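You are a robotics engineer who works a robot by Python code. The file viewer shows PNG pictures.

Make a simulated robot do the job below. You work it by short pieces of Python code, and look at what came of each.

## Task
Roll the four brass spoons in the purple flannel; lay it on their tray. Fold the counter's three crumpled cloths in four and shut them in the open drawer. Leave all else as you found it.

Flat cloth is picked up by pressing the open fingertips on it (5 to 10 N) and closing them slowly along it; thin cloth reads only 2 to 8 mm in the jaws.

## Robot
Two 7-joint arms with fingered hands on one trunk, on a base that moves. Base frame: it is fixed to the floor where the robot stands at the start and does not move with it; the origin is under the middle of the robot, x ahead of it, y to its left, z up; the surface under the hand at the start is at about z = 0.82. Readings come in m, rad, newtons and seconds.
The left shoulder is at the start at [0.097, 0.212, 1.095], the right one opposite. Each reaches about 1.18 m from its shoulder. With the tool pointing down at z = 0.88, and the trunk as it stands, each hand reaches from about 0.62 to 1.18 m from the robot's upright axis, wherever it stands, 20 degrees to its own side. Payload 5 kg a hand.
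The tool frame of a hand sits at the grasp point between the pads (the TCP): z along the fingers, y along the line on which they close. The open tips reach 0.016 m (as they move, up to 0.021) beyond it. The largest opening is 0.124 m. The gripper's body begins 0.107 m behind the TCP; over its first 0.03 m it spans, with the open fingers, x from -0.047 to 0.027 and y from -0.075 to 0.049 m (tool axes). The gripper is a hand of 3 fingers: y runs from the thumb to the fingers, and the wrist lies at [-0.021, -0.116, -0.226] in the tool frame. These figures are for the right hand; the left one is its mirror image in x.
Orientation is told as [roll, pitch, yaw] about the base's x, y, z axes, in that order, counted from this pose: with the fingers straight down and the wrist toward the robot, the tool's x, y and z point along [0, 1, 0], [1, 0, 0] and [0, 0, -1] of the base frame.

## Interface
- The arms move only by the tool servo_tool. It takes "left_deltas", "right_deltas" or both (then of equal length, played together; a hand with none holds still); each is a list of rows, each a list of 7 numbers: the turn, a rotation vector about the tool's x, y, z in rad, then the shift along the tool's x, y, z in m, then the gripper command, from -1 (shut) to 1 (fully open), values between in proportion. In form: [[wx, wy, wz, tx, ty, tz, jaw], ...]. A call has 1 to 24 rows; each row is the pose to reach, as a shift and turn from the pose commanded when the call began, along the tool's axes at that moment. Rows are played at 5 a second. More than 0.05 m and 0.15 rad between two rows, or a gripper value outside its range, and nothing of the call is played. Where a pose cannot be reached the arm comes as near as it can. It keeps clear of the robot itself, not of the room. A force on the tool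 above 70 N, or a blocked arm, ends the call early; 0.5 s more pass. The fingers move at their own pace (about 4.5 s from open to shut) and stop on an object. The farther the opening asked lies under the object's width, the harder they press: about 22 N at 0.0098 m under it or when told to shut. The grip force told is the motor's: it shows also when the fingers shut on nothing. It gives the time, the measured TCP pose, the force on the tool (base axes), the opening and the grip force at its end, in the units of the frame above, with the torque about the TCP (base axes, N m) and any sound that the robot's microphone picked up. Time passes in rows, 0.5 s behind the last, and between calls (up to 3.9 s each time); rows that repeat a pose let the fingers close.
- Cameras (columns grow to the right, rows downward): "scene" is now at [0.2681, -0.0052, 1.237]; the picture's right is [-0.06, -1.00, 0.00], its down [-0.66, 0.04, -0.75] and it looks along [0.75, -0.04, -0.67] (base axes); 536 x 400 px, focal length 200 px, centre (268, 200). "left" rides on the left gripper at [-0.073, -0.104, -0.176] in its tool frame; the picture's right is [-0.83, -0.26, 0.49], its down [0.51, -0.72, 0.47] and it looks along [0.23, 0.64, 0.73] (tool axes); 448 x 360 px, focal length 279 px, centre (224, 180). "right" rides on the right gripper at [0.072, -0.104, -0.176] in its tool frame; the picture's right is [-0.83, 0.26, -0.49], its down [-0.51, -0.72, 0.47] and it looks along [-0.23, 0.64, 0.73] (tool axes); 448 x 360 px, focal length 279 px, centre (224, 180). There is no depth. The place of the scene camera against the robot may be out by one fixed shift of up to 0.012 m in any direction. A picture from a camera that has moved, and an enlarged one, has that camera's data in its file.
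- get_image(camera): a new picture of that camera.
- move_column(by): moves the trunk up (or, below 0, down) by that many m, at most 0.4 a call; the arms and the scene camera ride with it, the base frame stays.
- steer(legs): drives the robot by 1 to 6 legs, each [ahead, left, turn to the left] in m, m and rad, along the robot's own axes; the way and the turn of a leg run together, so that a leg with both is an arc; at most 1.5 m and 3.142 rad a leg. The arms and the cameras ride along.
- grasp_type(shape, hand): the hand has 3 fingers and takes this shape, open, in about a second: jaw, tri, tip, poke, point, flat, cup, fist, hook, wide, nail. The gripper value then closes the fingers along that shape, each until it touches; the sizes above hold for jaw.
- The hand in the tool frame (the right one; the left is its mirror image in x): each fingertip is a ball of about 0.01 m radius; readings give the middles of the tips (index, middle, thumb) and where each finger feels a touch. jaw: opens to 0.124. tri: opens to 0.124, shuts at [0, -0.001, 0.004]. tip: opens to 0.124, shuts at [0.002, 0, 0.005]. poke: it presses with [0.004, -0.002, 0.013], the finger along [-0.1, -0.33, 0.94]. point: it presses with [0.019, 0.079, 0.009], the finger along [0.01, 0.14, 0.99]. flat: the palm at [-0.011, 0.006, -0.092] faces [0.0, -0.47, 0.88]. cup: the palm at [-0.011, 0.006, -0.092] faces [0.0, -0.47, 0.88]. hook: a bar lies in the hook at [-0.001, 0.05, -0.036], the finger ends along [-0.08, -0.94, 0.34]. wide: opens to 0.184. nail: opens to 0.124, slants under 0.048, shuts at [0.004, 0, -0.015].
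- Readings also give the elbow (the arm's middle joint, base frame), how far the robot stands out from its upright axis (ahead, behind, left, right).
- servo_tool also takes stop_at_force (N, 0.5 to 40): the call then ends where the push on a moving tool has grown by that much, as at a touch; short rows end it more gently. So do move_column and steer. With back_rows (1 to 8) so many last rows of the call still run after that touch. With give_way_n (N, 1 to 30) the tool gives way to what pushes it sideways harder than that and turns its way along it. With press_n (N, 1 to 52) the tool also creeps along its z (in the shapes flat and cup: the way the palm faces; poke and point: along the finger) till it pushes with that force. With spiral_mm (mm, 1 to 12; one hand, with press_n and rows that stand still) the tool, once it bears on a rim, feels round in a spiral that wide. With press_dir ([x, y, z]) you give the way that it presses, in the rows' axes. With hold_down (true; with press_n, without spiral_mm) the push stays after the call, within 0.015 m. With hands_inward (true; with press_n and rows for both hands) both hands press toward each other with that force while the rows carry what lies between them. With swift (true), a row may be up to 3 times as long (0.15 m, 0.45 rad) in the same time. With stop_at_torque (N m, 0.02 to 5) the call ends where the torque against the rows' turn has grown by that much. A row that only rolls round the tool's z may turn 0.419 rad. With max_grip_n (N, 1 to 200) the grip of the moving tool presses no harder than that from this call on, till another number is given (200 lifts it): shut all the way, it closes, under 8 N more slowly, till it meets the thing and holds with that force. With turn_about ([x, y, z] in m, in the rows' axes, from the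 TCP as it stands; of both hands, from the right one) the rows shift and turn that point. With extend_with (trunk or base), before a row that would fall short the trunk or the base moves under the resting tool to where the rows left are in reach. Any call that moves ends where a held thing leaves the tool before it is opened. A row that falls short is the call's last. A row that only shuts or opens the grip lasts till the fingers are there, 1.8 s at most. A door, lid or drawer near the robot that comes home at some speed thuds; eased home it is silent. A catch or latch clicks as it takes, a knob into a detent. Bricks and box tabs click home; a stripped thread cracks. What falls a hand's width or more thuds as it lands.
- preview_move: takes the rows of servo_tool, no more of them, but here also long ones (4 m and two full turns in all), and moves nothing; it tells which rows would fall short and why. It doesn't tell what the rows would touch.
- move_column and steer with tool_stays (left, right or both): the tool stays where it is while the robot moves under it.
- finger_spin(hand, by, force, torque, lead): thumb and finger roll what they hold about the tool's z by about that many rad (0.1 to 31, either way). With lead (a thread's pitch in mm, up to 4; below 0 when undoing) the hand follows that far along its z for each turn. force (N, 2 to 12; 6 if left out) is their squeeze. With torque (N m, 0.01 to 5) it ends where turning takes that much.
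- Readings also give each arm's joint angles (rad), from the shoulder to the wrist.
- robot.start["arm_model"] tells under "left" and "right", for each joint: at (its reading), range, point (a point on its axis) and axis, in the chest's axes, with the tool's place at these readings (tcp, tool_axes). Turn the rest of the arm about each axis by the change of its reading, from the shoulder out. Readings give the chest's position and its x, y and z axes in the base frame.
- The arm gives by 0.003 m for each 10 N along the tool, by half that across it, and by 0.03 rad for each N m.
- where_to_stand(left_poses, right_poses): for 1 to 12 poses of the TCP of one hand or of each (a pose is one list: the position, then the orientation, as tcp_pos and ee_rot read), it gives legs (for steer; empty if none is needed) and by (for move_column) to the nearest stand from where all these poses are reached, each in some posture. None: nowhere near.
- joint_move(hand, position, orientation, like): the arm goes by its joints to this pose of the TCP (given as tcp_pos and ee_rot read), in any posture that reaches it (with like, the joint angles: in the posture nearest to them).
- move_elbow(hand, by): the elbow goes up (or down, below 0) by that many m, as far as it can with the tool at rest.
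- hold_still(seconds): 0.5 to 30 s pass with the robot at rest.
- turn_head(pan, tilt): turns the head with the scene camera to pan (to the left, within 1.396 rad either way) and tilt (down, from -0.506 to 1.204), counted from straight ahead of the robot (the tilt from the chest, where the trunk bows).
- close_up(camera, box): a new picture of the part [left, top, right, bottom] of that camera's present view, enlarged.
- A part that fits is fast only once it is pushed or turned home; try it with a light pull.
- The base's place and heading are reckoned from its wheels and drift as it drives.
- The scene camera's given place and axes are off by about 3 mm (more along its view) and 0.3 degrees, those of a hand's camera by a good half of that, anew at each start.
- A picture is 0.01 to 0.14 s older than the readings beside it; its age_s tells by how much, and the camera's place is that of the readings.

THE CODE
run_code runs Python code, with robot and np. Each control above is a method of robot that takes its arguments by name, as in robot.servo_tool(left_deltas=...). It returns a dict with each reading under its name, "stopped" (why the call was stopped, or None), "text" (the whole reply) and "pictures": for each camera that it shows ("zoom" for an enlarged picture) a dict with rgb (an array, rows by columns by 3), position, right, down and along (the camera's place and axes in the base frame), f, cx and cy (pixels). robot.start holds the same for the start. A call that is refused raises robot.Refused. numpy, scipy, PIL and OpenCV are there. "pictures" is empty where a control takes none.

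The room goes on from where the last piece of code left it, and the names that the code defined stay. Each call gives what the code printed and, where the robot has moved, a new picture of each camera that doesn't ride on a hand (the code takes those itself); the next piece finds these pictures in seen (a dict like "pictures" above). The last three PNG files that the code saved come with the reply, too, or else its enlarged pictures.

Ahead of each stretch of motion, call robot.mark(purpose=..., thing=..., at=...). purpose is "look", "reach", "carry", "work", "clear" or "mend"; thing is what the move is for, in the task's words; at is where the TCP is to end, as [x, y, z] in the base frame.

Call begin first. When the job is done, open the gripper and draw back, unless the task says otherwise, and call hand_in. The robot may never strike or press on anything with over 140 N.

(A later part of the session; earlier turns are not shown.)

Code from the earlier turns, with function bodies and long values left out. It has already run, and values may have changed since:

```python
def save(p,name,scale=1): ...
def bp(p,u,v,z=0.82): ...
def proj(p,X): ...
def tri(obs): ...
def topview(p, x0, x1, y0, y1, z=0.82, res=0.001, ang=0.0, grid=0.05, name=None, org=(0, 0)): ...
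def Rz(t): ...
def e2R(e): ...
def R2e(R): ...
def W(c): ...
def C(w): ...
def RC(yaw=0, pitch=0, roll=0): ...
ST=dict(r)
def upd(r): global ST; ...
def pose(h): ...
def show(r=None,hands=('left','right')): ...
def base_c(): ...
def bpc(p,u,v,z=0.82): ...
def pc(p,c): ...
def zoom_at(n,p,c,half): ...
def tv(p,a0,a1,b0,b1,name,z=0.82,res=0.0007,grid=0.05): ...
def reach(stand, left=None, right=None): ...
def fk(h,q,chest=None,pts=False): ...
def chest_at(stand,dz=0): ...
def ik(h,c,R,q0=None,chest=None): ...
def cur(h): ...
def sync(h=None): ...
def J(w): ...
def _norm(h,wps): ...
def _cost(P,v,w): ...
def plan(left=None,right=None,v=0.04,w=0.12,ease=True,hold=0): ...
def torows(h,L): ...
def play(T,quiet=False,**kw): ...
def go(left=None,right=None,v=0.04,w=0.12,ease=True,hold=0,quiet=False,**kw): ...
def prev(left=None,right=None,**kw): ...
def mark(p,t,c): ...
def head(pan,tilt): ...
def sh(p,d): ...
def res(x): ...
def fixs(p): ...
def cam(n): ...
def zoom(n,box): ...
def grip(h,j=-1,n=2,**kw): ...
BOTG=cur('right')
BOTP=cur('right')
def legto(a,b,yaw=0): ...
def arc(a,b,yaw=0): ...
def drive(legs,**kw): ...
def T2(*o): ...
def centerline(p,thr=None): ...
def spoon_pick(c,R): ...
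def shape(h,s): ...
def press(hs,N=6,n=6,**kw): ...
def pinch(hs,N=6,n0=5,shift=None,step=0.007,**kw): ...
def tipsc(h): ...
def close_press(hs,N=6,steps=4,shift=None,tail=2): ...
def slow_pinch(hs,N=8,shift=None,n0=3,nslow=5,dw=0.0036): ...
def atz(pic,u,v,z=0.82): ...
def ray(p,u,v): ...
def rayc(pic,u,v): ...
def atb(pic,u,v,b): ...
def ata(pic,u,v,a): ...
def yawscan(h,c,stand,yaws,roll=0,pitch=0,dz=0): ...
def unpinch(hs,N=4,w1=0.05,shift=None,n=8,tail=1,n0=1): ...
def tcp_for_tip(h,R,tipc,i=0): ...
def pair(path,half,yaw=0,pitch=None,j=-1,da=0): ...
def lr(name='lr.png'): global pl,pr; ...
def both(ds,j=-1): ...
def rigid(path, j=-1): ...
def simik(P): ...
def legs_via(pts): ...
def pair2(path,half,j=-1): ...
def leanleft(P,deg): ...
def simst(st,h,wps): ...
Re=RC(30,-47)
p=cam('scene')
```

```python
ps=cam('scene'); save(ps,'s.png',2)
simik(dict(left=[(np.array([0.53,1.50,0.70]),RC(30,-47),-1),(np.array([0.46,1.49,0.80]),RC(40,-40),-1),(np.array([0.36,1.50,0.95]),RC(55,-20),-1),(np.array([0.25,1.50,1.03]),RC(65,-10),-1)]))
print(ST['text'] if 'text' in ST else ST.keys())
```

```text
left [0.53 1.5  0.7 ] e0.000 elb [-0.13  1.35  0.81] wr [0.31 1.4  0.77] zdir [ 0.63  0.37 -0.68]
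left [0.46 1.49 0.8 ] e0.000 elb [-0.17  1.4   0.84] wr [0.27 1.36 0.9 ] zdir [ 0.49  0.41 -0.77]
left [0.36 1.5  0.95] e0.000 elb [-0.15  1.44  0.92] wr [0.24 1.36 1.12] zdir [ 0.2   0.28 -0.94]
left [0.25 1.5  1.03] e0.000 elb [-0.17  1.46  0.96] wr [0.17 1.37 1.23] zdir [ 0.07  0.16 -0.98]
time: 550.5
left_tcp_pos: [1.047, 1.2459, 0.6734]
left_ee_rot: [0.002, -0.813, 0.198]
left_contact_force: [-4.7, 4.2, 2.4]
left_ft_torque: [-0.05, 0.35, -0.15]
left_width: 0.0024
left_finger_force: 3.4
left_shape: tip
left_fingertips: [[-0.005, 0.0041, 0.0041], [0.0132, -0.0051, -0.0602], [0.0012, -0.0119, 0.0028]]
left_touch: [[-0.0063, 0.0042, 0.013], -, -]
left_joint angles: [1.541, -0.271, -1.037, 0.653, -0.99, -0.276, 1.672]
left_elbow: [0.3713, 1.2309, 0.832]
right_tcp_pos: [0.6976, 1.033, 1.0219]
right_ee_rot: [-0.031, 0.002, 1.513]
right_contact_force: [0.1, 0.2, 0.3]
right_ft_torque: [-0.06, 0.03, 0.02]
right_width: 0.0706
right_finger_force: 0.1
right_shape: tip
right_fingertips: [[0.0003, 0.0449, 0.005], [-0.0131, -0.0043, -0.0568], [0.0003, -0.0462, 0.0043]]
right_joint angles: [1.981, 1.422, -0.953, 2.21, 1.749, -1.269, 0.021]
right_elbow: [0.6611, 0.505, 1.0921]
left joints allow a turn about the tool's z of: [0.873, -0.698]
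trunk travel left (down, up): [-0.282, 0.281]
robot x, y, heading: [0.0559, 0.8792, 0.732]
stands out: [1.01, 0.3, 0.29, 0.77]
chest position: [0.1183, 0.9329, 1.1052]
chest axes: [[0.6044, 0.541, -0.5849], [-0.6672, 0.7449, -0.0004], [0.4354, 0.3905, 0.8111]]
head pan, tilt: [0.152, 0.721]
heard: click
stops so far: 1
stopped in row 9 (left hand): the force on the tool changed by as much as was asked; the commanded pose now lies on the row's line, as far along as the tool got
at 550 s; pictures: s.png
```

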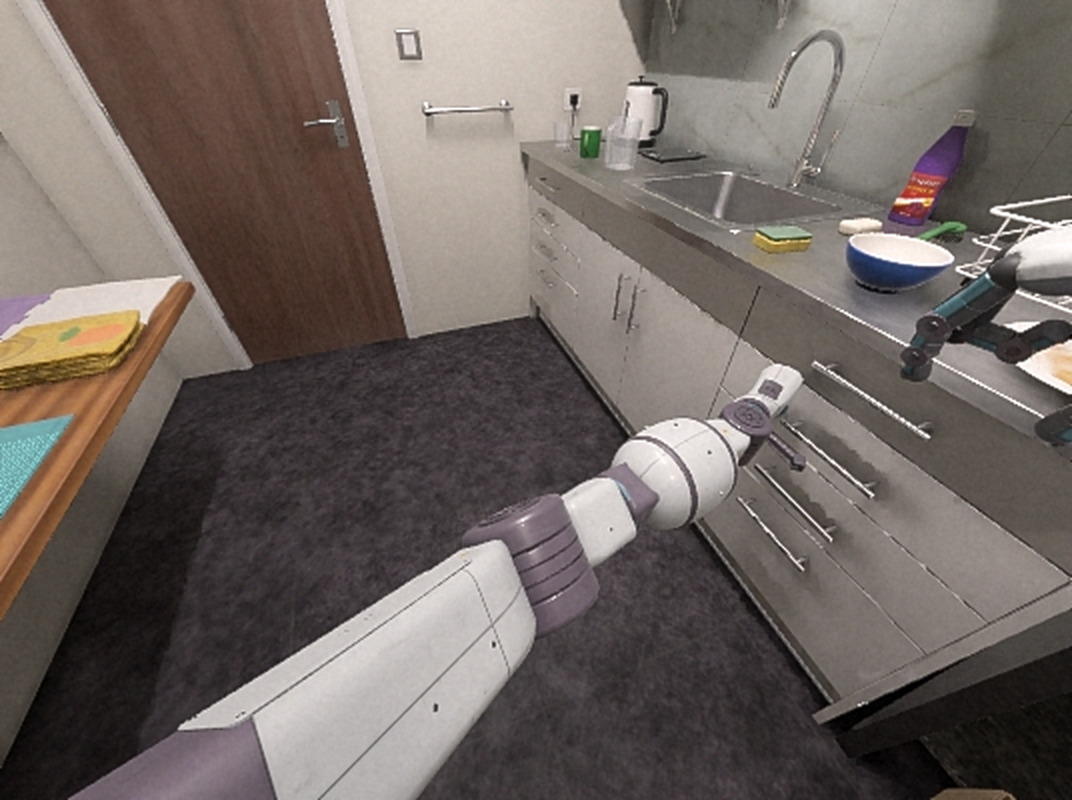

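```python
A=np.array
PL=[(A([0.53,1.515,0.70]),RC(30,-47),-1),(A([0.42,1.51,0.82]),RC(40,-38),-0.8),(A([0.24,1.53,0.98]),RC(55,-18),-0.4),(A([0.03,1.55,1.05]),RC(68,-8),0.0),(A([-0.17,1.55,1.06]),RC(78,-5),0.2)]
simik(dict(left=PL))
prev(left=PL)
for st in [(0,0,18.7),(0,0,10),(0.0,0.03,5),(0.02,0.0,5),(0.02,-0.05,5),(0.02,-0.12,0)]:
    print(st, reach(st,right=[(BOTP[0]+[0,0,0.11],RC(-12)),(BOTP[0],RC(-12)),(BOTG[0],RC(22)),(BOTG[0]+[0,0,0.11],RC(22))]))
    simst(st,'right',[(A([0.8,-0.3,1.13]),RC(0)),(BOTP[0]+[0,0,0.11],RC(-12)),(BOTP[0],RC(-12)),(A([0.9,-0.1,1.06]),RC(5)),(BOTG[0],RC(22)),(BOTG[0]+[0,0,0.11],RC(22))])
```

```text
left [0.53  1.515 0.7  ] e0.000 elb [-0.13  1.35  0.81] wr [0.31 1.41 0.77] zdir [ 0.63  0.37 -0.68]
left [0.42 1.51 0.82] e0.000 elb [-0.21  1.43  0.86] wr [0.23 1.38 0.93] zdir [ 0.47  0.4  -0.79]
left [0.24 1.53 0.98] e0.000 elb [-0.26  1.49  0.95] wr [0.12 1.39 1.16] zdir [ 0.18  0.25 -0.95]
left [0.03 1.55 1.05] e0.000 elb [-0.4   1.51  1.  ] wr [-0.04  1.42  1.26] zdir [ 0.05  0.13 -0.99]
left [-0.17  1.55  1.06] e0.000 elb [-0.58  1.46  1.03] wr [-0.22  1.42  1.27] zdir [ 0.02  0.09 -1.  ]
24 rows: every row is in reach
left fingertips at the last pose, as now bent (base frame): [[0.341, 1.524, 1.053], [0.318, 1.521, 1.116], [0.327, 1.513, 1.052]]
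(0, 0, 18.7) legs: [[0.15, -0.075, 0.0]] by: 0.0
(0, 0, 18.7)  | e0.000 q4 1.87 [ 0.42 -0.58  1.11] | e0.000 q4 0.82 [ 0.59 -0.38  1.16] | e0.000 q4 0.98 [ 0.57 -0.42  1.1 ] | e0.000 q4 1.72 [ 0.55 -0.46  1.1 ] | e0.000 q4 1.83 [ 0.63 -0.29  1.09] | e0.000 q4 1.72 [ 0.63 -0.27  1.15]
(0, 0, 10) legs: [[0.15, -0.075, 0.0]] by: 0.0
(0, 0, 10)  | e0.000 q4 1.82 [ 0.42 -0.58  1.12] | e0.000 q4 0.65 [ 0.57 -0.36  1.18] | e0.000 q4 0.84 [ 0.56 -0.4   1.12] | e0.000 q4 1.63 [ 0.54 -0.45  1.11] | e0.000 q4 1.73 [ 0.6  -0.29  1.11] | e0.000 q4 1.62 [ 0.6  -0.27  1.17]
(0.0, 0.03, 5) legs: [[0.225, 0.0, 0.0]] by: 0.0
(0.0, 0.03, 5)  | e0.000 q4 1.76 [ 0.4  -0.56  1.12] | e0.000 q4 0.44 [ 0.56 -0.31  1.2 ] | e0.000 q4 0.70 [ 0.55 -0.37  1.13] | e0.000 q4 1.58 [ 0.52 -0.44  1.12] | e0.000 q4 1.71 [ 0.58 -0.29  1.11] | e0.000 q4 1.60 [ 0.58 -0.27  1.17]
(0.02, 0.0, 5) legs: [[0.15, -0.075, 0.0]] by: 0.0
(0.02, 0.0, 5)  | e0.000 q4 1.83 [ 0.42 -0.59  1.12] | e0.000 q4 0.69 [ 0.57 -0.38  1.19] | e0.000 q4 0.87 [ 0.57 -0.42  1.12] | e0.000 q4 1.64 [ 0.54 -0.46  1.12] | e0.000 q4 1.72 [ 0.61 -0.29  1.11] | e0.000 q4 1.61 [ 0.6  -0.28  1.17]
(0.02, -0.05, 5) legs: [[0.15, -0.075, 0.0]] by: 0.0
(0.02, -0.05, 5)  | e0.000 q4 1.85 [ 0.45 -0.62  1.13] | e0.000 q4 0.73 [ 0.58 -0.41  1.19] | e0.000 q4 0.90 [ 0.57 -0.45  1.12] | e0.000 q4 1.61 [ 0.56 -0.48  1.12] | e0.000 q4 1.63 [ 0.61 -0.3   1.12] | e0.000 q4 1.53 [ 0.61 -0.28  1.18]
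(0.02, -0.12, 0) legs: [[0.15, 0.0, 0.0]] by: 0.0
(0.02, -0.12, 0)  | e0.000 q4 1.81 [ 0.47 -0.65  1.15] | e0.000 q4 0.59 [ 0.58 -0.42  1.2 ] | e0.000 q4 0.80 [ 0.58 -0.47  1.14] | e0.000 q4 1.49 [ 0.57 -0.49  1.14] | e0.000 q4 1.43 [ 0.59 -0.3   1.14] | e0.000 q4 1.31 [ 0.58 -0.28  1.2 ]
at 550 s; pictures: scene
```

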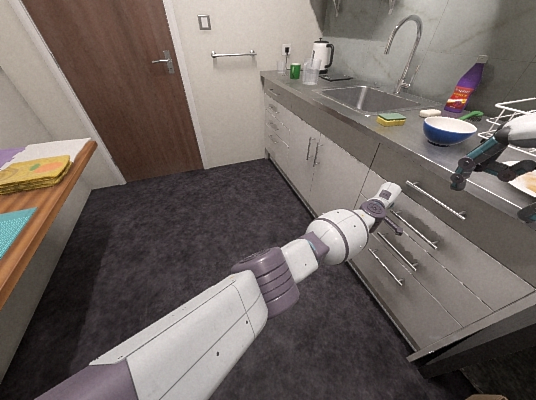

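```python
PL=[(A([0.53,1.515,0.70]),RC(30,-47),-1),(A([0.42,1.51,0.82]),RC(40,-38),-0.7),(A([0.24,1.53,0.98]),RC(55,-18),-0.2),(A([0.04,1.55,1.05]),RC(68,-8),0.3),(A([-0.13,1.55,1.06]),RC(76,-5),0.6)]
mark('clear','drawer',PL[-1][0])
r=go(left=PL,v=0.046)
ps=cam('scene'); save(ps,'s.png',2)
z=zoom('scene',[340,150,536,380]); save(z,'z.png',1)
```

```text
t 555.0 stopped None
  left c [-0.1297  1.5495  1.0561] rpy [-0.3 -5.4 75.7] F [-0.   0.3  0.5] w 0.0864 g 0.2 elb [-0.59  1.46  1.09] q [ 2.1   1.07 -1.    2.26  1.09 -1.82  1.25]
  > left joints allow a turn about the tool's z of: [4.189, -1.745]
  > stops so far: 1
at 555 s; pictures: scene, s.png, z.png
```

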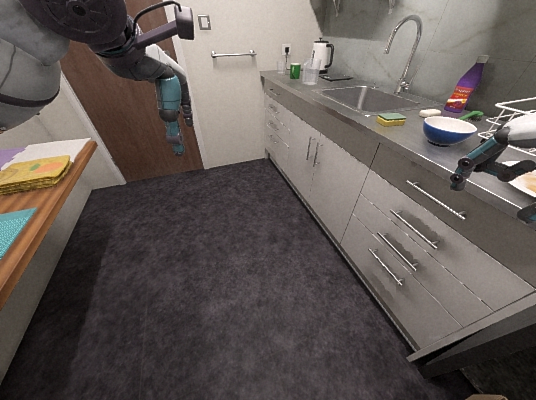

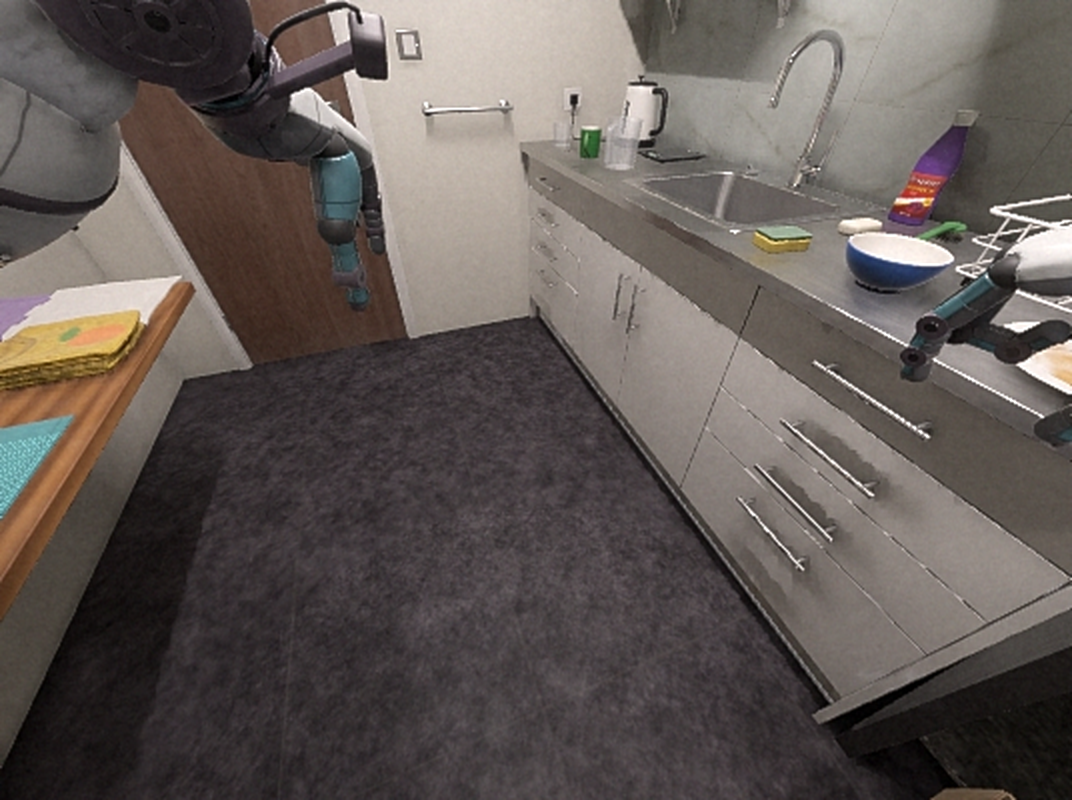

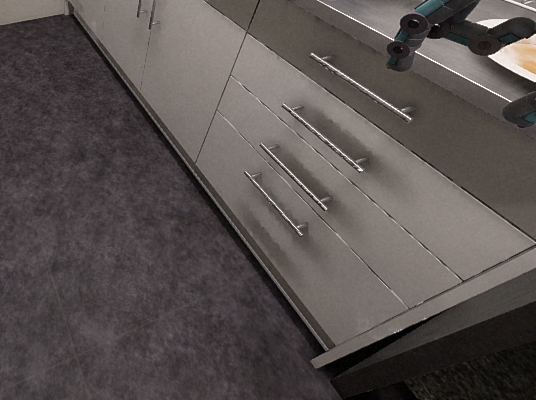

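```python
mark('reach','spray bottle',A([0.66,-0.18,1.02]))
L=legs_via([(-0.13,0.42,34),(0.01,-0.03,15)]); print(L)
r=drive(L)
ps=cam('scene'); save(ps,'s.png',2)
```

```text
[[-0.25187293069451827, -0.36795707456433246, -0.46322854798614077], [-0.059489585360213995, -0.46968876172054397, -0.3316125578789227]]
t 563.0 stopped None
  left c [0.5917 0.3897 1.0568] rpy [-0.1 -5.4 30.2] F [0.4 0.1 0.6] w 0.0991 g 0.0 elb [0.21 0.66 1.09] q [ 2.1   1.06 -1.    2.26  1.09 -1.82  1.25]
  right c [ 0.6669 -0.1827  1.021 ] rpy [-1.8  0.  59.9] F [ 0.5 -0.   0. ] w 0.0706 g 0.0 elb [ 0.39 -0.64  1.09] q [ 1.98  1.42 -0.95  2.21  1.75 -1.27  0.02]
  > stops so far: 1
base [ 0.023  -0.0287  0.2596]
at 563 s; pictures: scene, s.png
```

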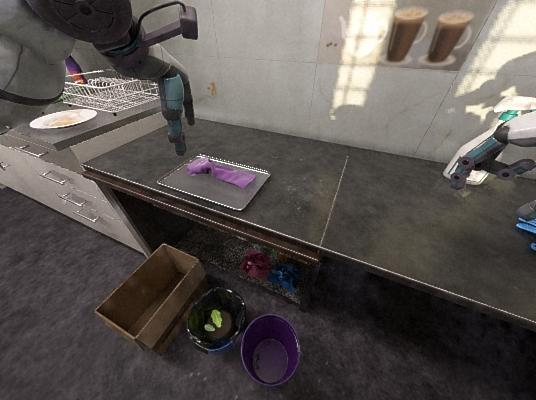

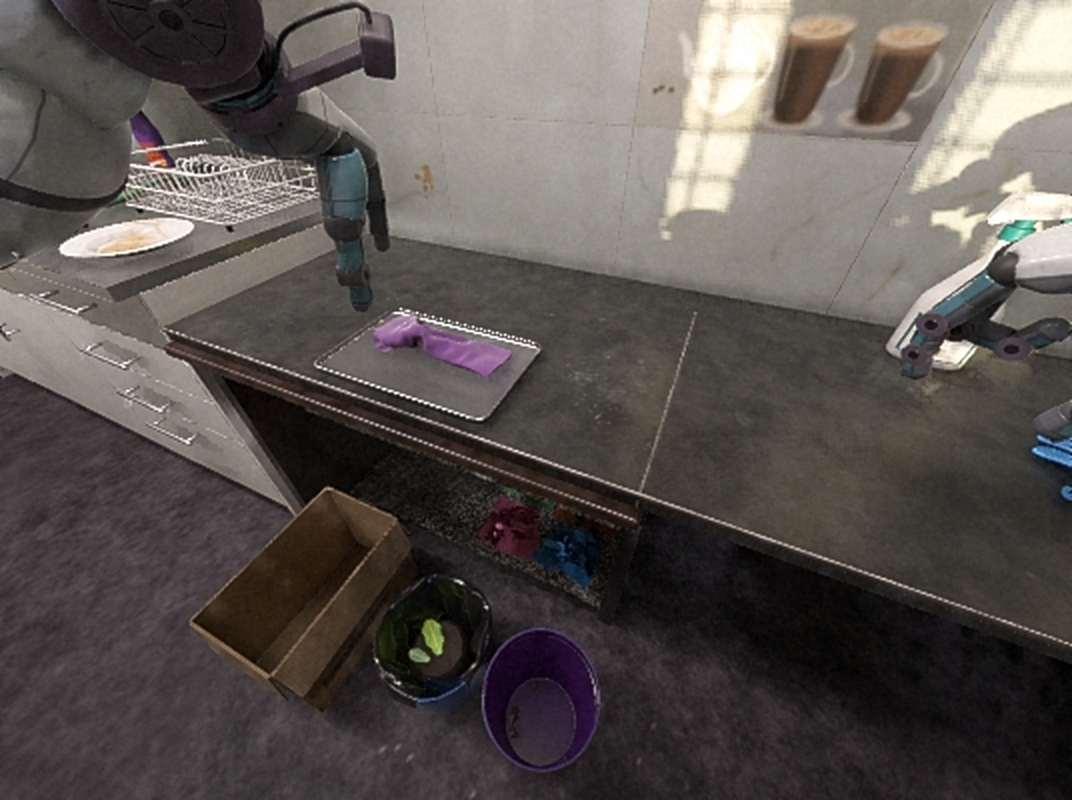

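```python
p0=robot.start['pictures']['scene']
tv(p0,0.5,1.25,-0.5,0.7,'t0.png',res=0.0012)
tv(ps,0.5,1.25,-0.5,0.7,'t1.png',res=0.0012)
save(p0,'s0.png',2)
```

```text
at 563 s; pictures: t0.png, t1.png, s0.png
```

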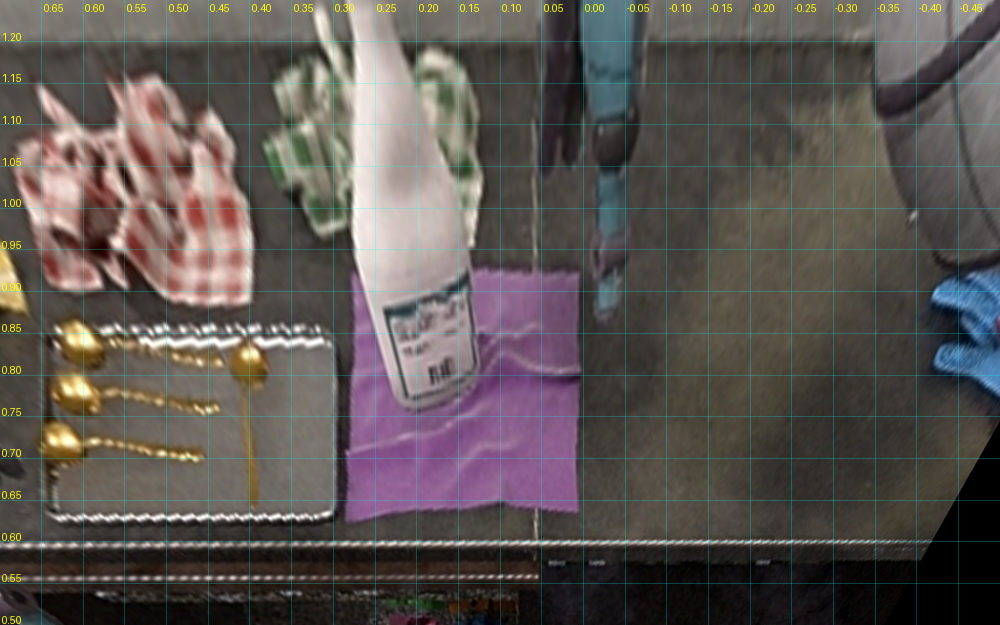

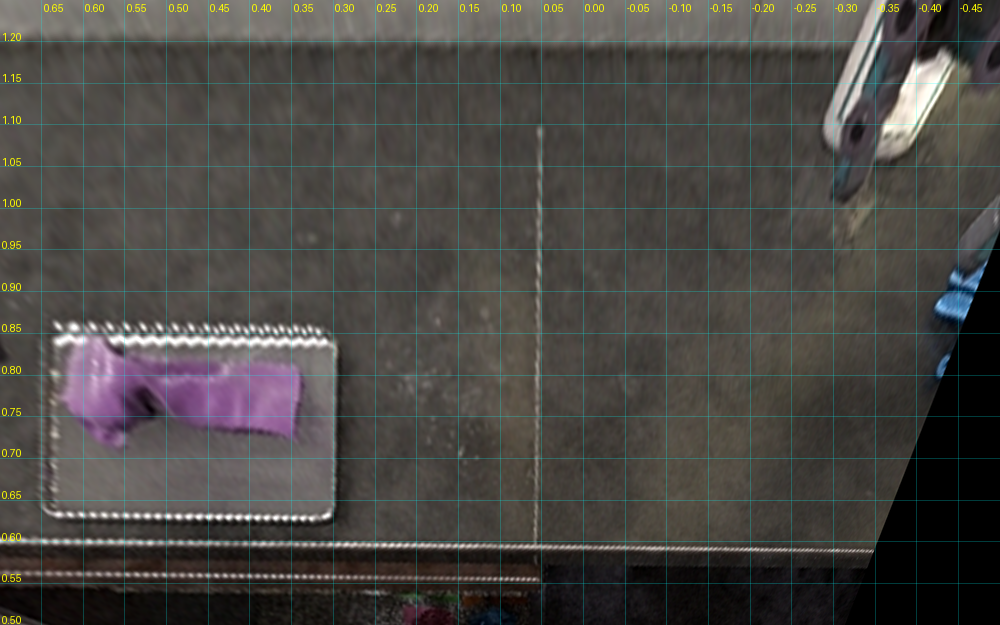

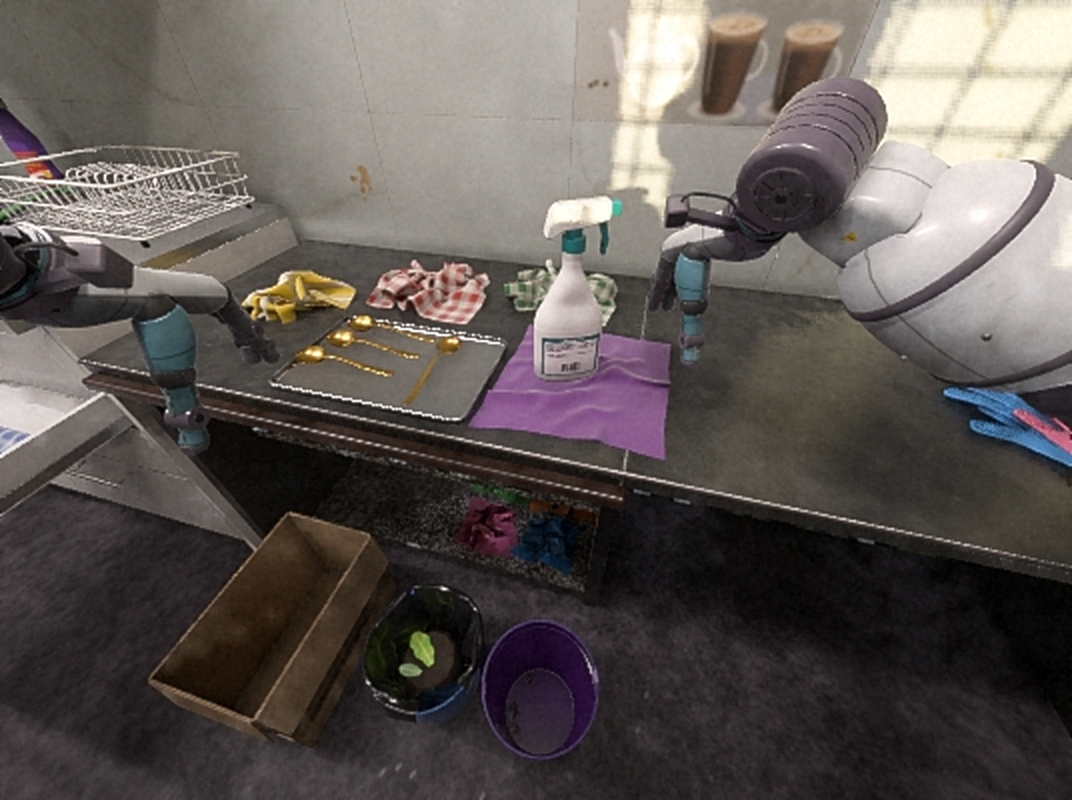

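```python
z1=zoom('scene',[170,145,270,220]); save(z1,'z1.png',2)
z2=zoom('scene',[426,85,536,195]); save(z2,'z2.png',2)
lr()
```

```text
at 563 s; pictures: z1.png, z2.png, lr.png
```

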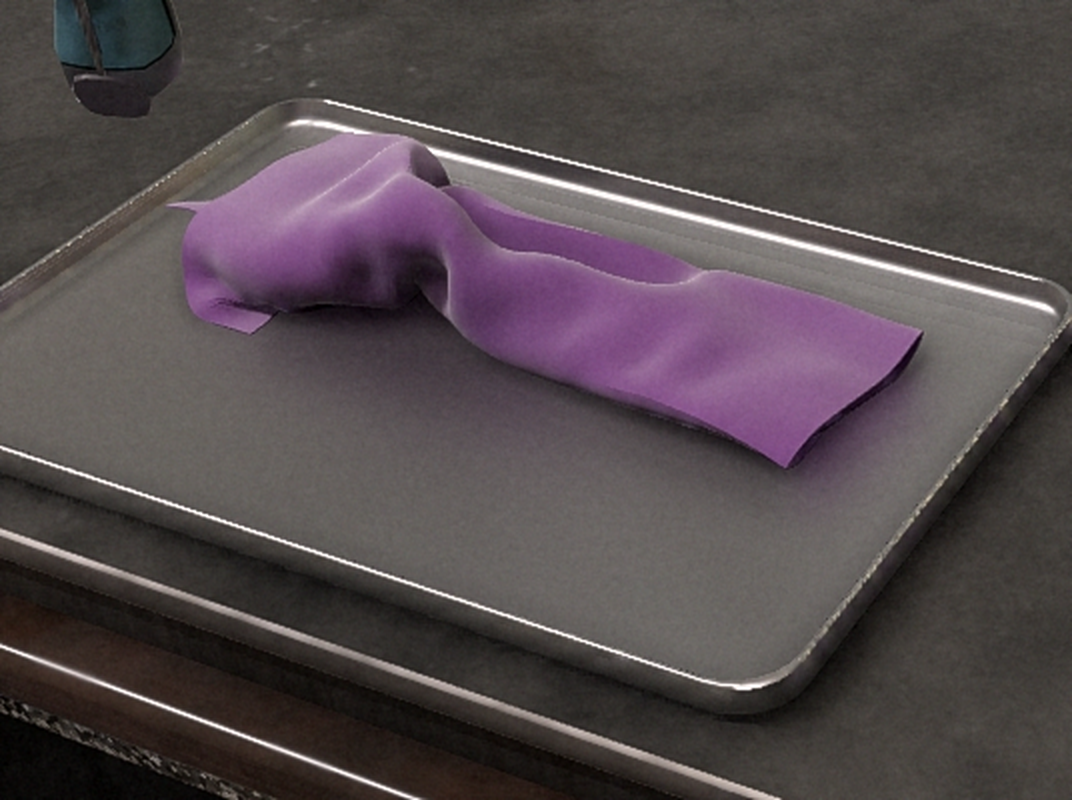

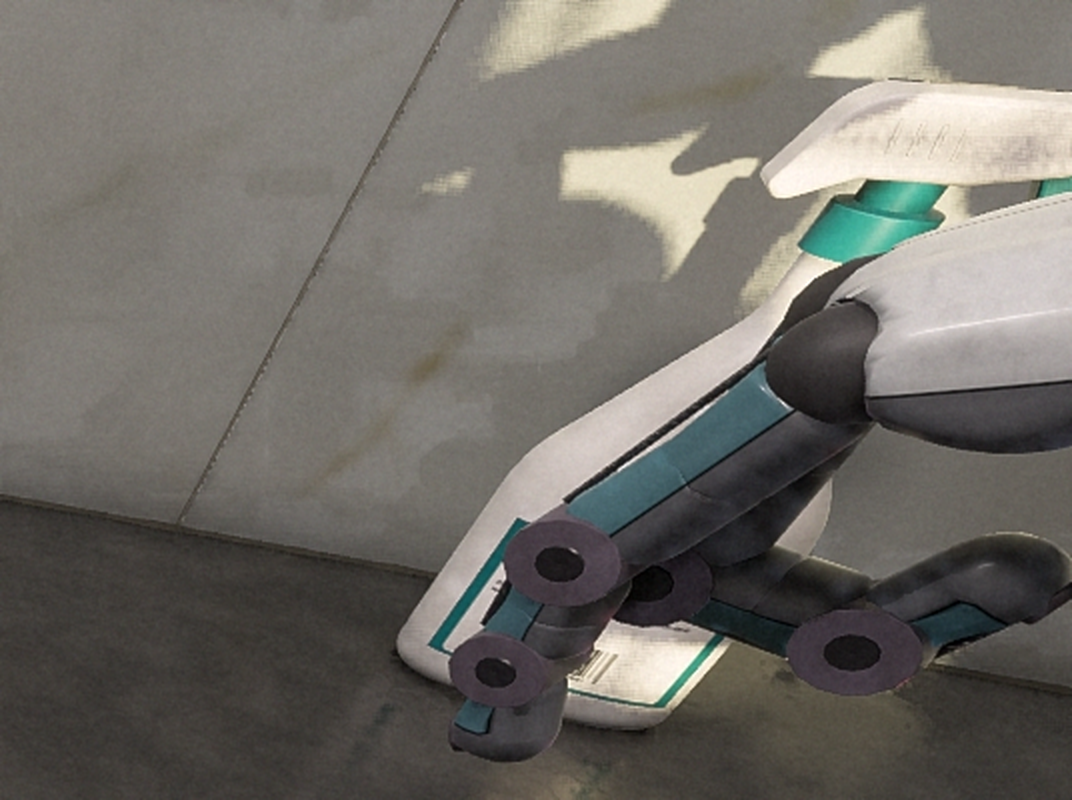

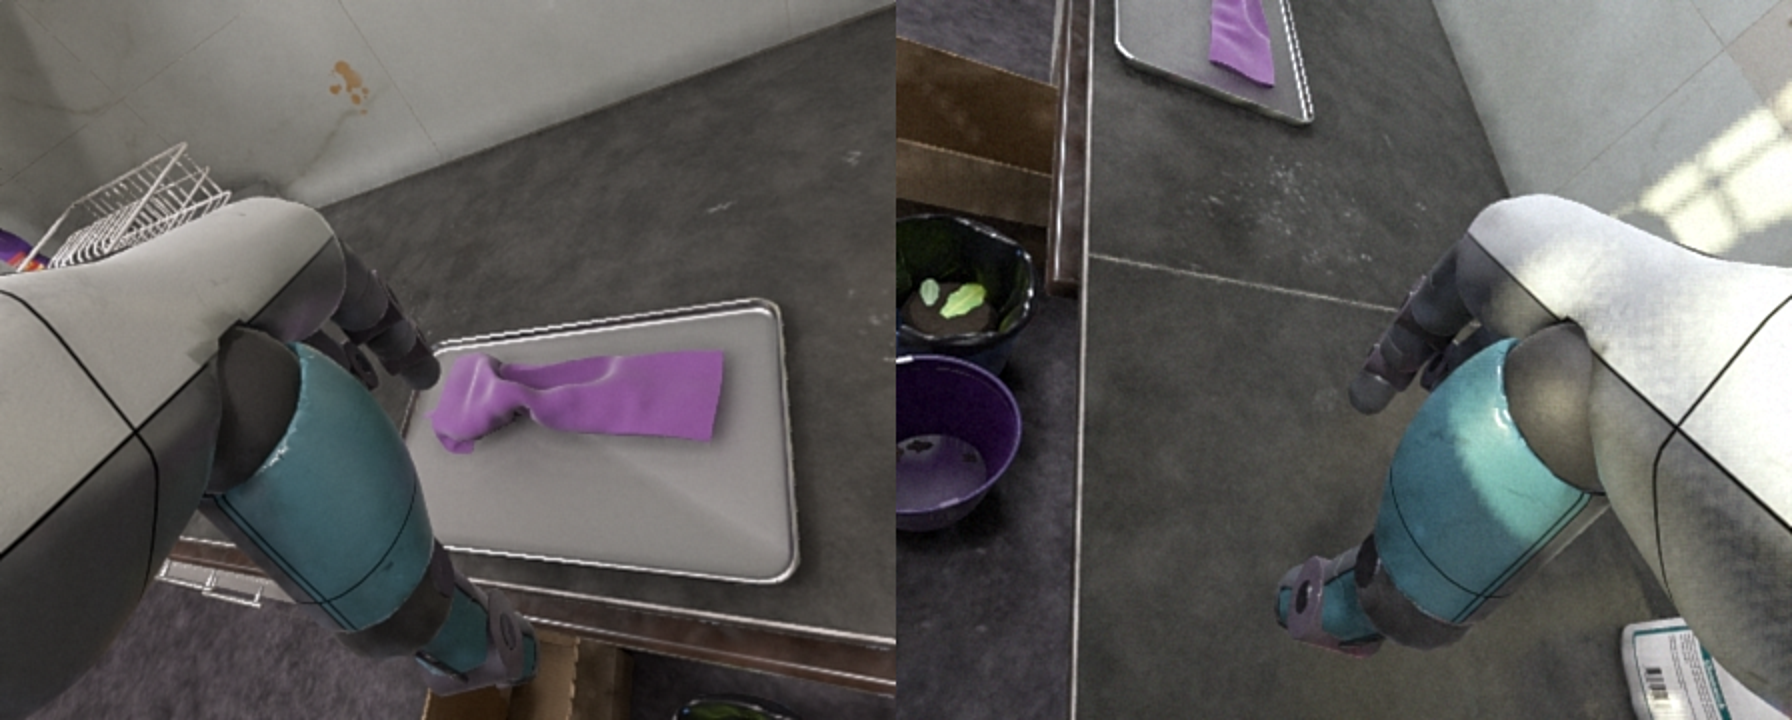

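```python
print('collar top ctr',ata(z2,889,207,1.0875),'collar bottom',ata(z2,855,246,1.0875))
mark('reach','spray bottle',A([1.0875,-0.328,1.019]))
shape('right','jaw')
PR=[(A([0.80,-0.245,1.09]),RC(22),J(0.09)),(A([0.95,-0.30,1.135]),RC(-13),J(0.07))]
prev(right=PR+[(A([1.0875,-0.328,1.13]),RC(-13),J(0.07)),(A([1.0875,-0.328,1.019]),RC(-13),J(0.07))])
r=go(right=PR,v=0.045,w=0.13)
pr=cam('right'); save(pr,'r.png',2)
ps=cam('scene'); z2=zoom('scene',[426,85,536,195]); save(z2,'z2.png',2)
```

```text
collar top ctr [ 1.088 -0.338  1.047] collar bottom [ 1.088 -0.337  1.031]
20 rows: every row is in reach
right fingertips at the last pose, as now bent (base frame): [[0.989, -0.689, 1.015], [0.974, -0.708, 1.014], [0.864, -0.622, 1.017]]
t 567.6 stopped None
  right c [ 0.9496 -0.3009  1.135 ] rpy [ -0.1   0.1 -13.3] F [ 0.2 -0.   0.3] w 0.07 g 0.1 elb [ 0.54 -0.52  1.12] q [ 2.23  1.04 -1.04  1.53  1.04 -1.72  0.79]
  > right joints allow a turn about the tool's z of: [1.745, -2.094]
  > stops so far: 1
at 568 s; pictures: scene, r.png, z2.png
```

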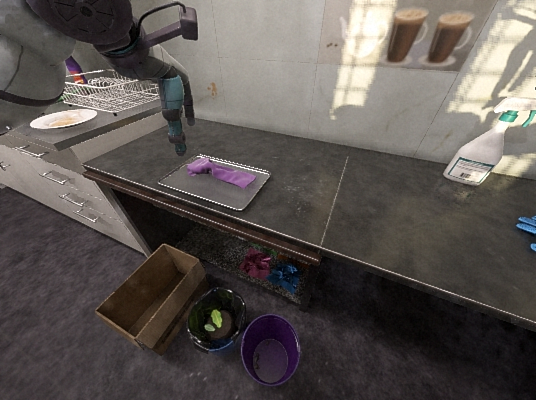

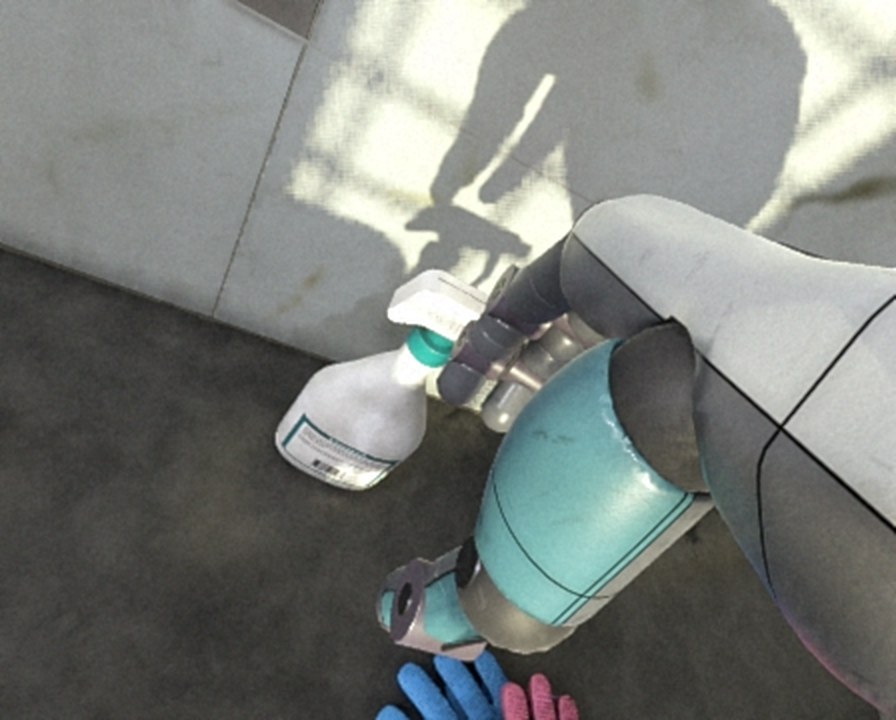

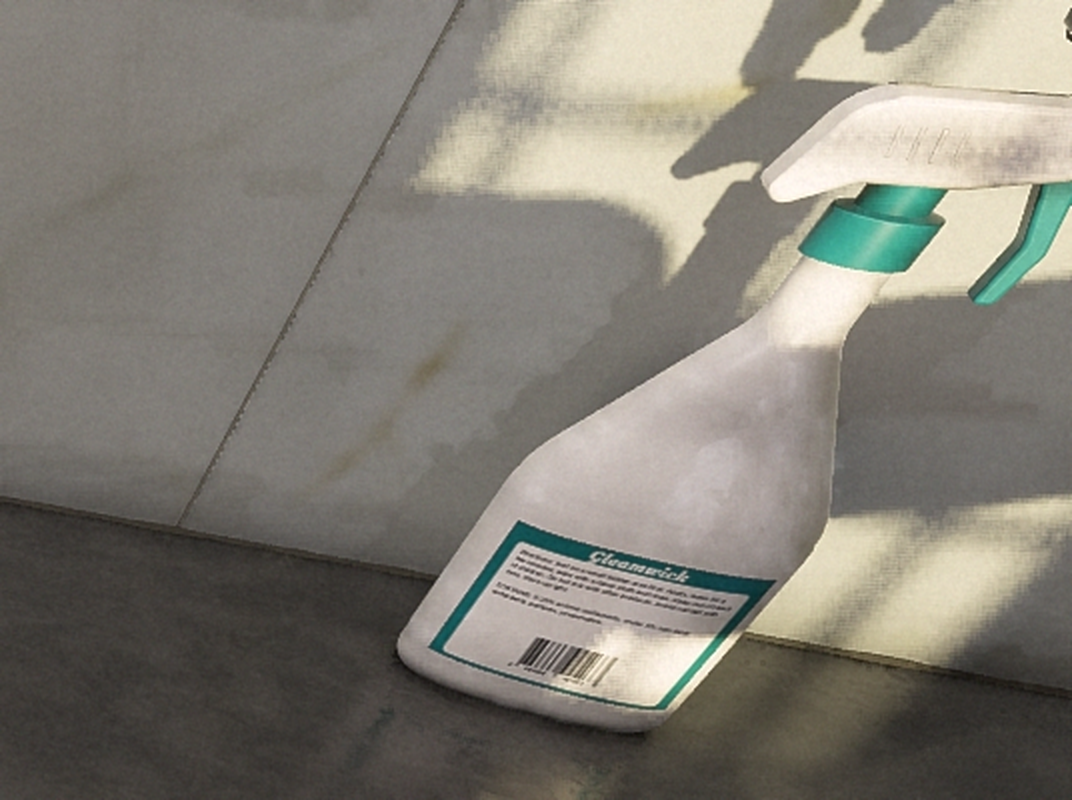

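```python
zr=zoom('right',[180,125,260,205]); save(zr,'zr.png',2)
print(zr['rgb'].shape)
print(T2((z2,872,232),(pr,430,345)))
print('tail',T2((z2,768,185),(pr,392,316)))
print('orig collar', ata(p0,573,243,0.785), atz(p0,573,243,1.04))
```

```text
(360, 448, 3)
(array([ 1.0815, -0.3328,  1.04  ]), [array([-3.5, -0.5]), array([1.2, 0.9])])
tail (array([ 1.0836, -0.2968,  1.052 ]), [array([1.2, 0.2]), array([-0.4, -0.4])])
orig collar [0.785 0.176 1.039] [0.783 0.176 1.04 ]
at 568 s; pictures: zr.png
```

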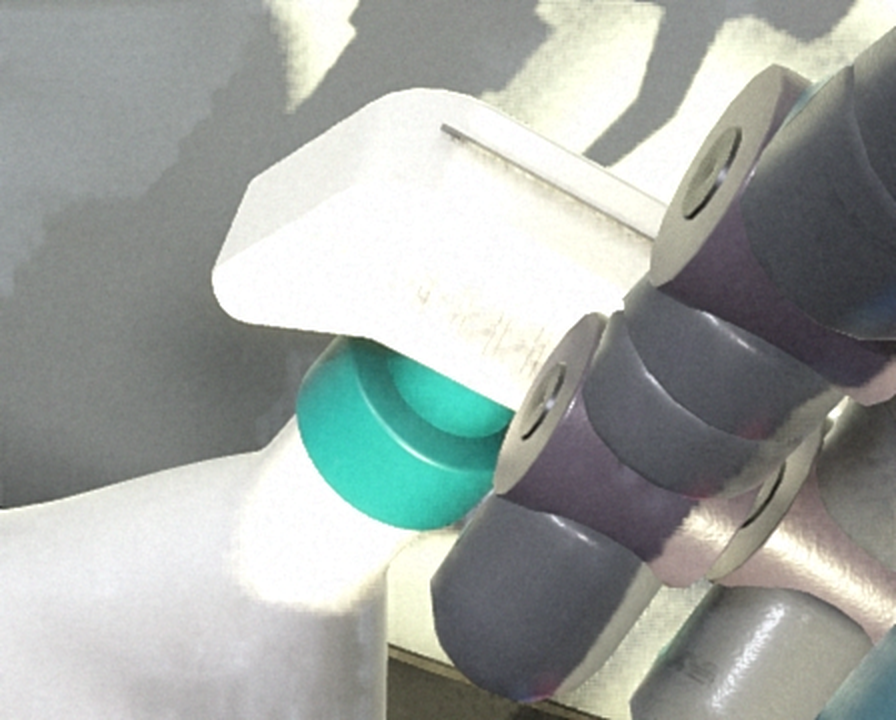

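```python
print(atz(zr,420,415,1.039), atz(zr,450,385,1.047), T2((z2,872,232),(zr,420,415)))
print('wall',atz(pr,213,317,0.82),atz(pr,10,247,0.82),atz(pr,330,362,0.82))
```

```text
[ 1.086 -0.334  1.039] [ 1.087 -0.335  1.047] (array([ 1.0859, -0.3355,  1.0389]), [array([-2.7, -0.4]), array([4.3, 3.1])])
wall [ 1.194 -0.198  0.82 ] [ 1.194 -0.027  0.82 ] [ 1.189 -0.319  0.82 ]
at 568 s; pictures: none, as the robot has not moved
```

```python
G=A([1.0865,-0.331,1.0195])
mark('reach','spray bottle',G)
r=go(right=[(A([1.04,-0.321,1.135]),RC(-13),J(0.07)),(G+[0,0,0.11],RC(-13),J(0.07))],v=0.04)
r=go(right=[(G,RC(-13),J(0.07))],v=0.025,stop_at_force=6)
pr=cam('right'); save(pr,'r.png',2)
z2=zoom('scene',[446,65,536,155]); save(z2,'z2.png',2)
```

```text
t 569.5 stopped None
  right c [ 1.0868 -0.3308  1.13  ] rpy [  0.   -0.3 -12.6] F [0.2 0.1 0.5] w 0.0702 g 0.1 elb [ 0.59 -0.44  1.15] q [ 2.3   0.82 -1.08  0.99  0.95 -1.52  0.52]
  > right joints allow a turn about the tool's z of: [1.222, -1.047]
  > stops so far: 1
t 574.6 stopped None
  right c [ 1.0869 -0.3297  1.019 ] rpy [  0.3  -0.1 -13.3] F [0.1 0.3 0.1] w 0.0702 g 0.1 elb [ 0.58 -0.47  1.09] q [ 2.13  0.9  -1.09  1.13  0.95 -1.42  0.62]
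  > right joints allow a turn about the tool's z of: [1.396, -1.222]
  > stops so far: 1
at 575 s; pictures: scene, r.png, z2.png
```

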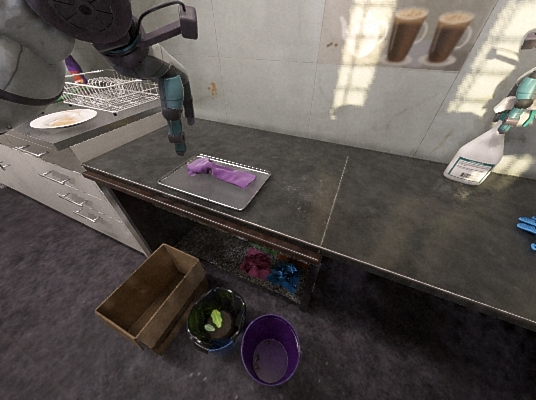

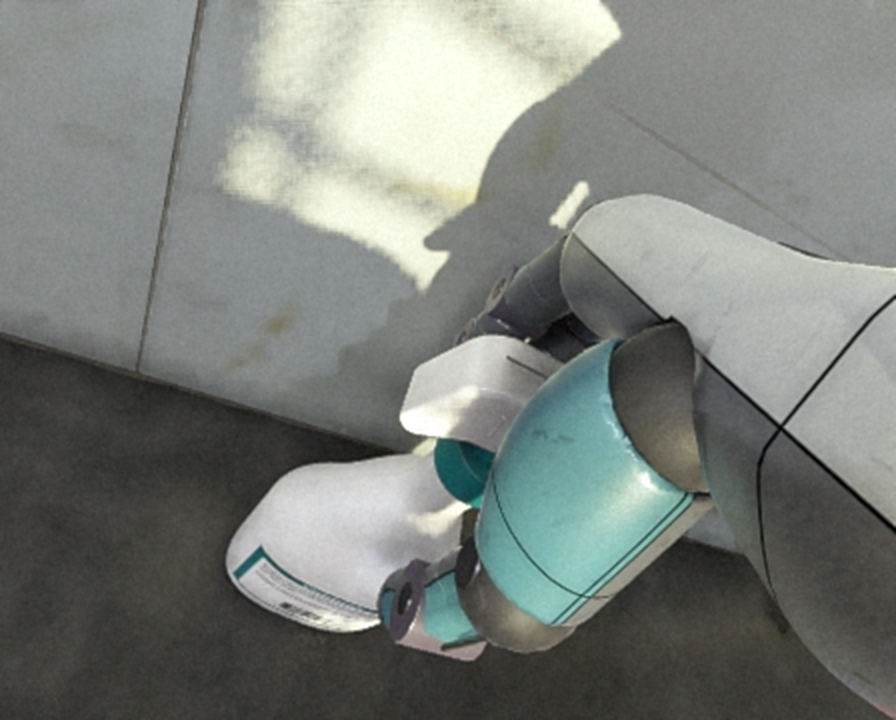

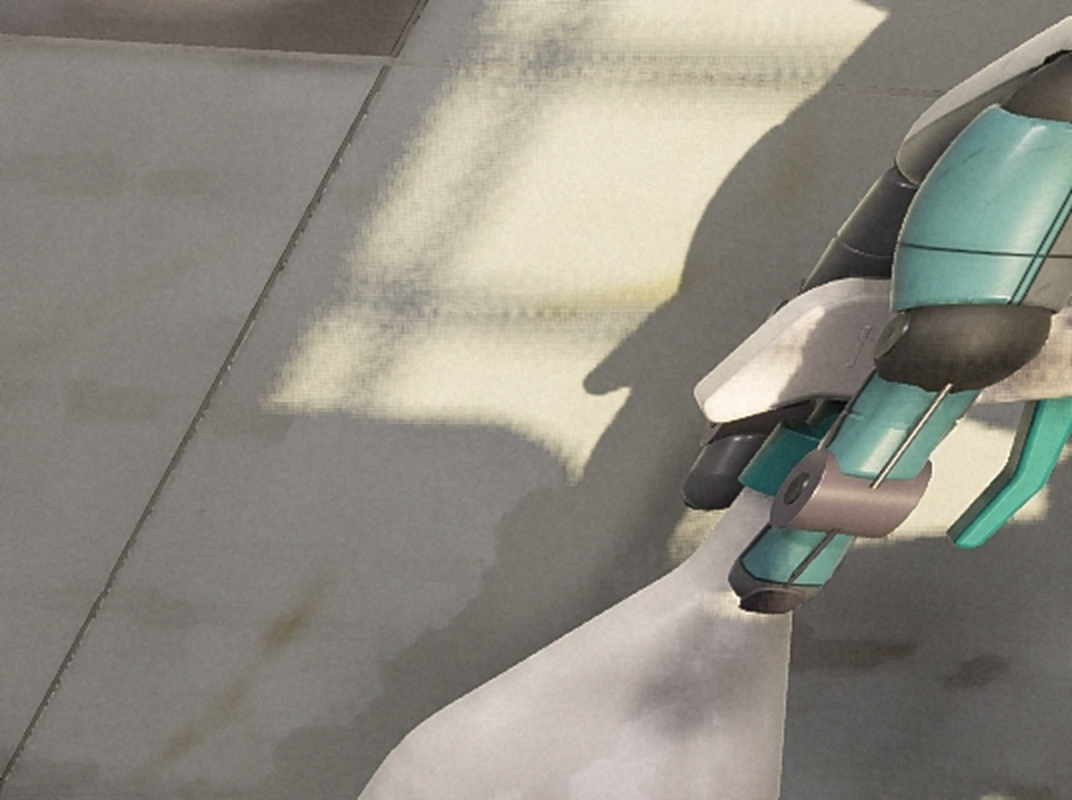

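```python
r=grip('right',-1,3,max_grip_n=200)
print(ST['right_touch'],ST['right_fingertips'])
pr=cam('right'); save(pr,'r.png',2)
```

```text
t 578.1 stopped None
  right c [ 1.0868 -0.33    1.0185] rpy [  0.3  -0.1 -13.3] F [1.  0.8 0.3] w 0.0206 g 15.6 elb [ 0.58 -0.47  1.09] q [ 2.13  0.9  -1.09  1.13  0.95 -1.42  0.62]
  > right_touch: [[0.0048, 0.0162, 0.0054], [-0.0112, 0.0158, 0.0046], [-0.0013, -0.0099, 0.005]]
  > right joints allow a turn about the tool's z of: [1.396, -1.222]
  > stops so far: 1
[[0.0048, 0.0162, 0.0054], [-0.0112, 0.0158, 0.0046], [-0.0013, -0.0099, 0.005]] [[0.0074, 0.0212, 0.005], [-0.0145, 0.0217, 0.0049], [-0.0004, -0.0181, 0.003]]
at 578 s; pictures: scene, r.png
```

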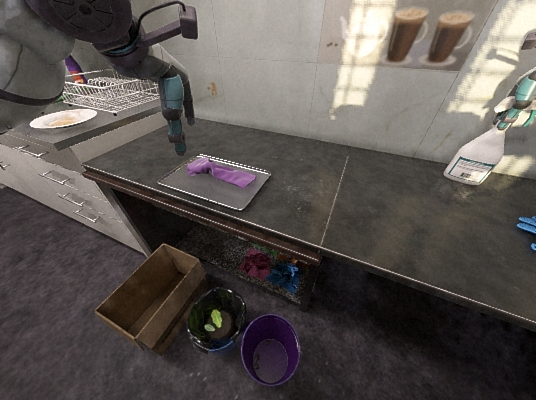

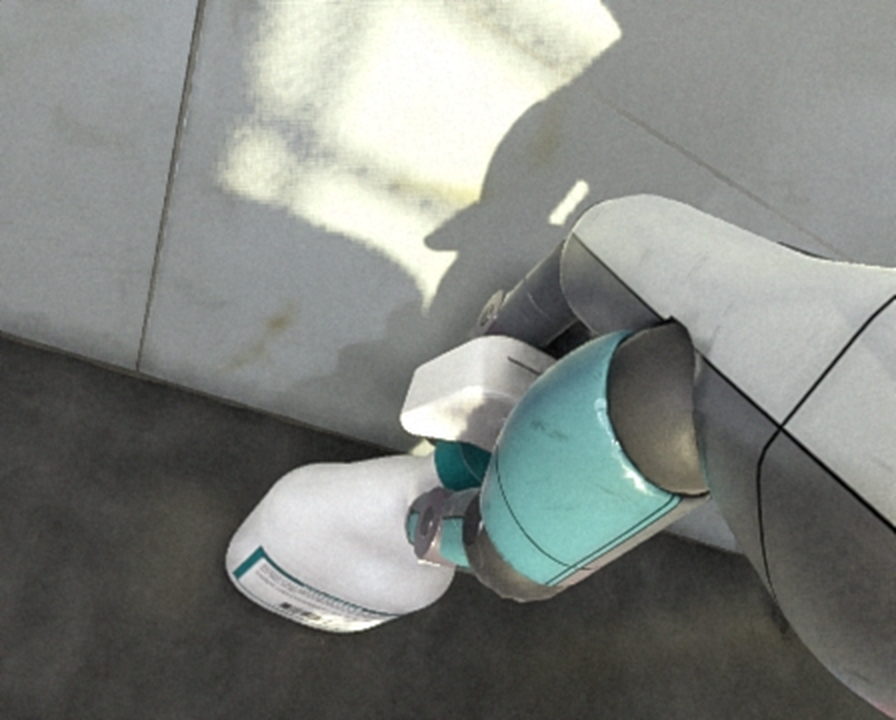

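```python
D=A([0.783,0.180,1.0185])
c0=cur('right')[0]
PR=[(c0+[-0.004,0.002,0.03],RC(-13),-1),(A([1.0,-0.20,1.06]),RC(-4),-1),(A([0.85,0.06,1.06]),RC(14),-1),(D+[0.004,-0.008,0.03],RC(21),-1),(D+[0,0,0.014],RC(21),-1)]
prev(right=PR,v=0.03)
mark('carry','spray bottle',D)
r=go(right=PR,v=0.03,w=0.1)
ps=cam('scene'); save(ps,'s.png',2)
pr=cam('right'); save(pr,'r.png',2)
```

```text
23 rows: every row is in reach
right fingertips at the last pose, as now bent (base frame): [[0.82, -0.072, 1.028], [0.821, -0.095, 1.028], [0.78, -0.081, 1.03]]
t 583.0 stopped None
  right c [0.782  0.1793 1.0329] rpy [-0.   0.4 21.1] F [ 0.6 -0.1 -7.9] w 0.018 g 22.1 elb [ 0.65 -0.29  1.09] q [ 2.14  0.5  -1.15  1.81  1.03 -1.69  1.05]
  > right_touch: [[0.0051, 0.0154, 0.005], [-0.0113, 0.0157, 0.0061], [-0.0003, -0.0104, 0.0036]]
  > right joints allow a turn about the tool's z of: [2.443, -3.491]
  > stops so far: 1
at 583 s; pictures: scene, s.png, r.png
```

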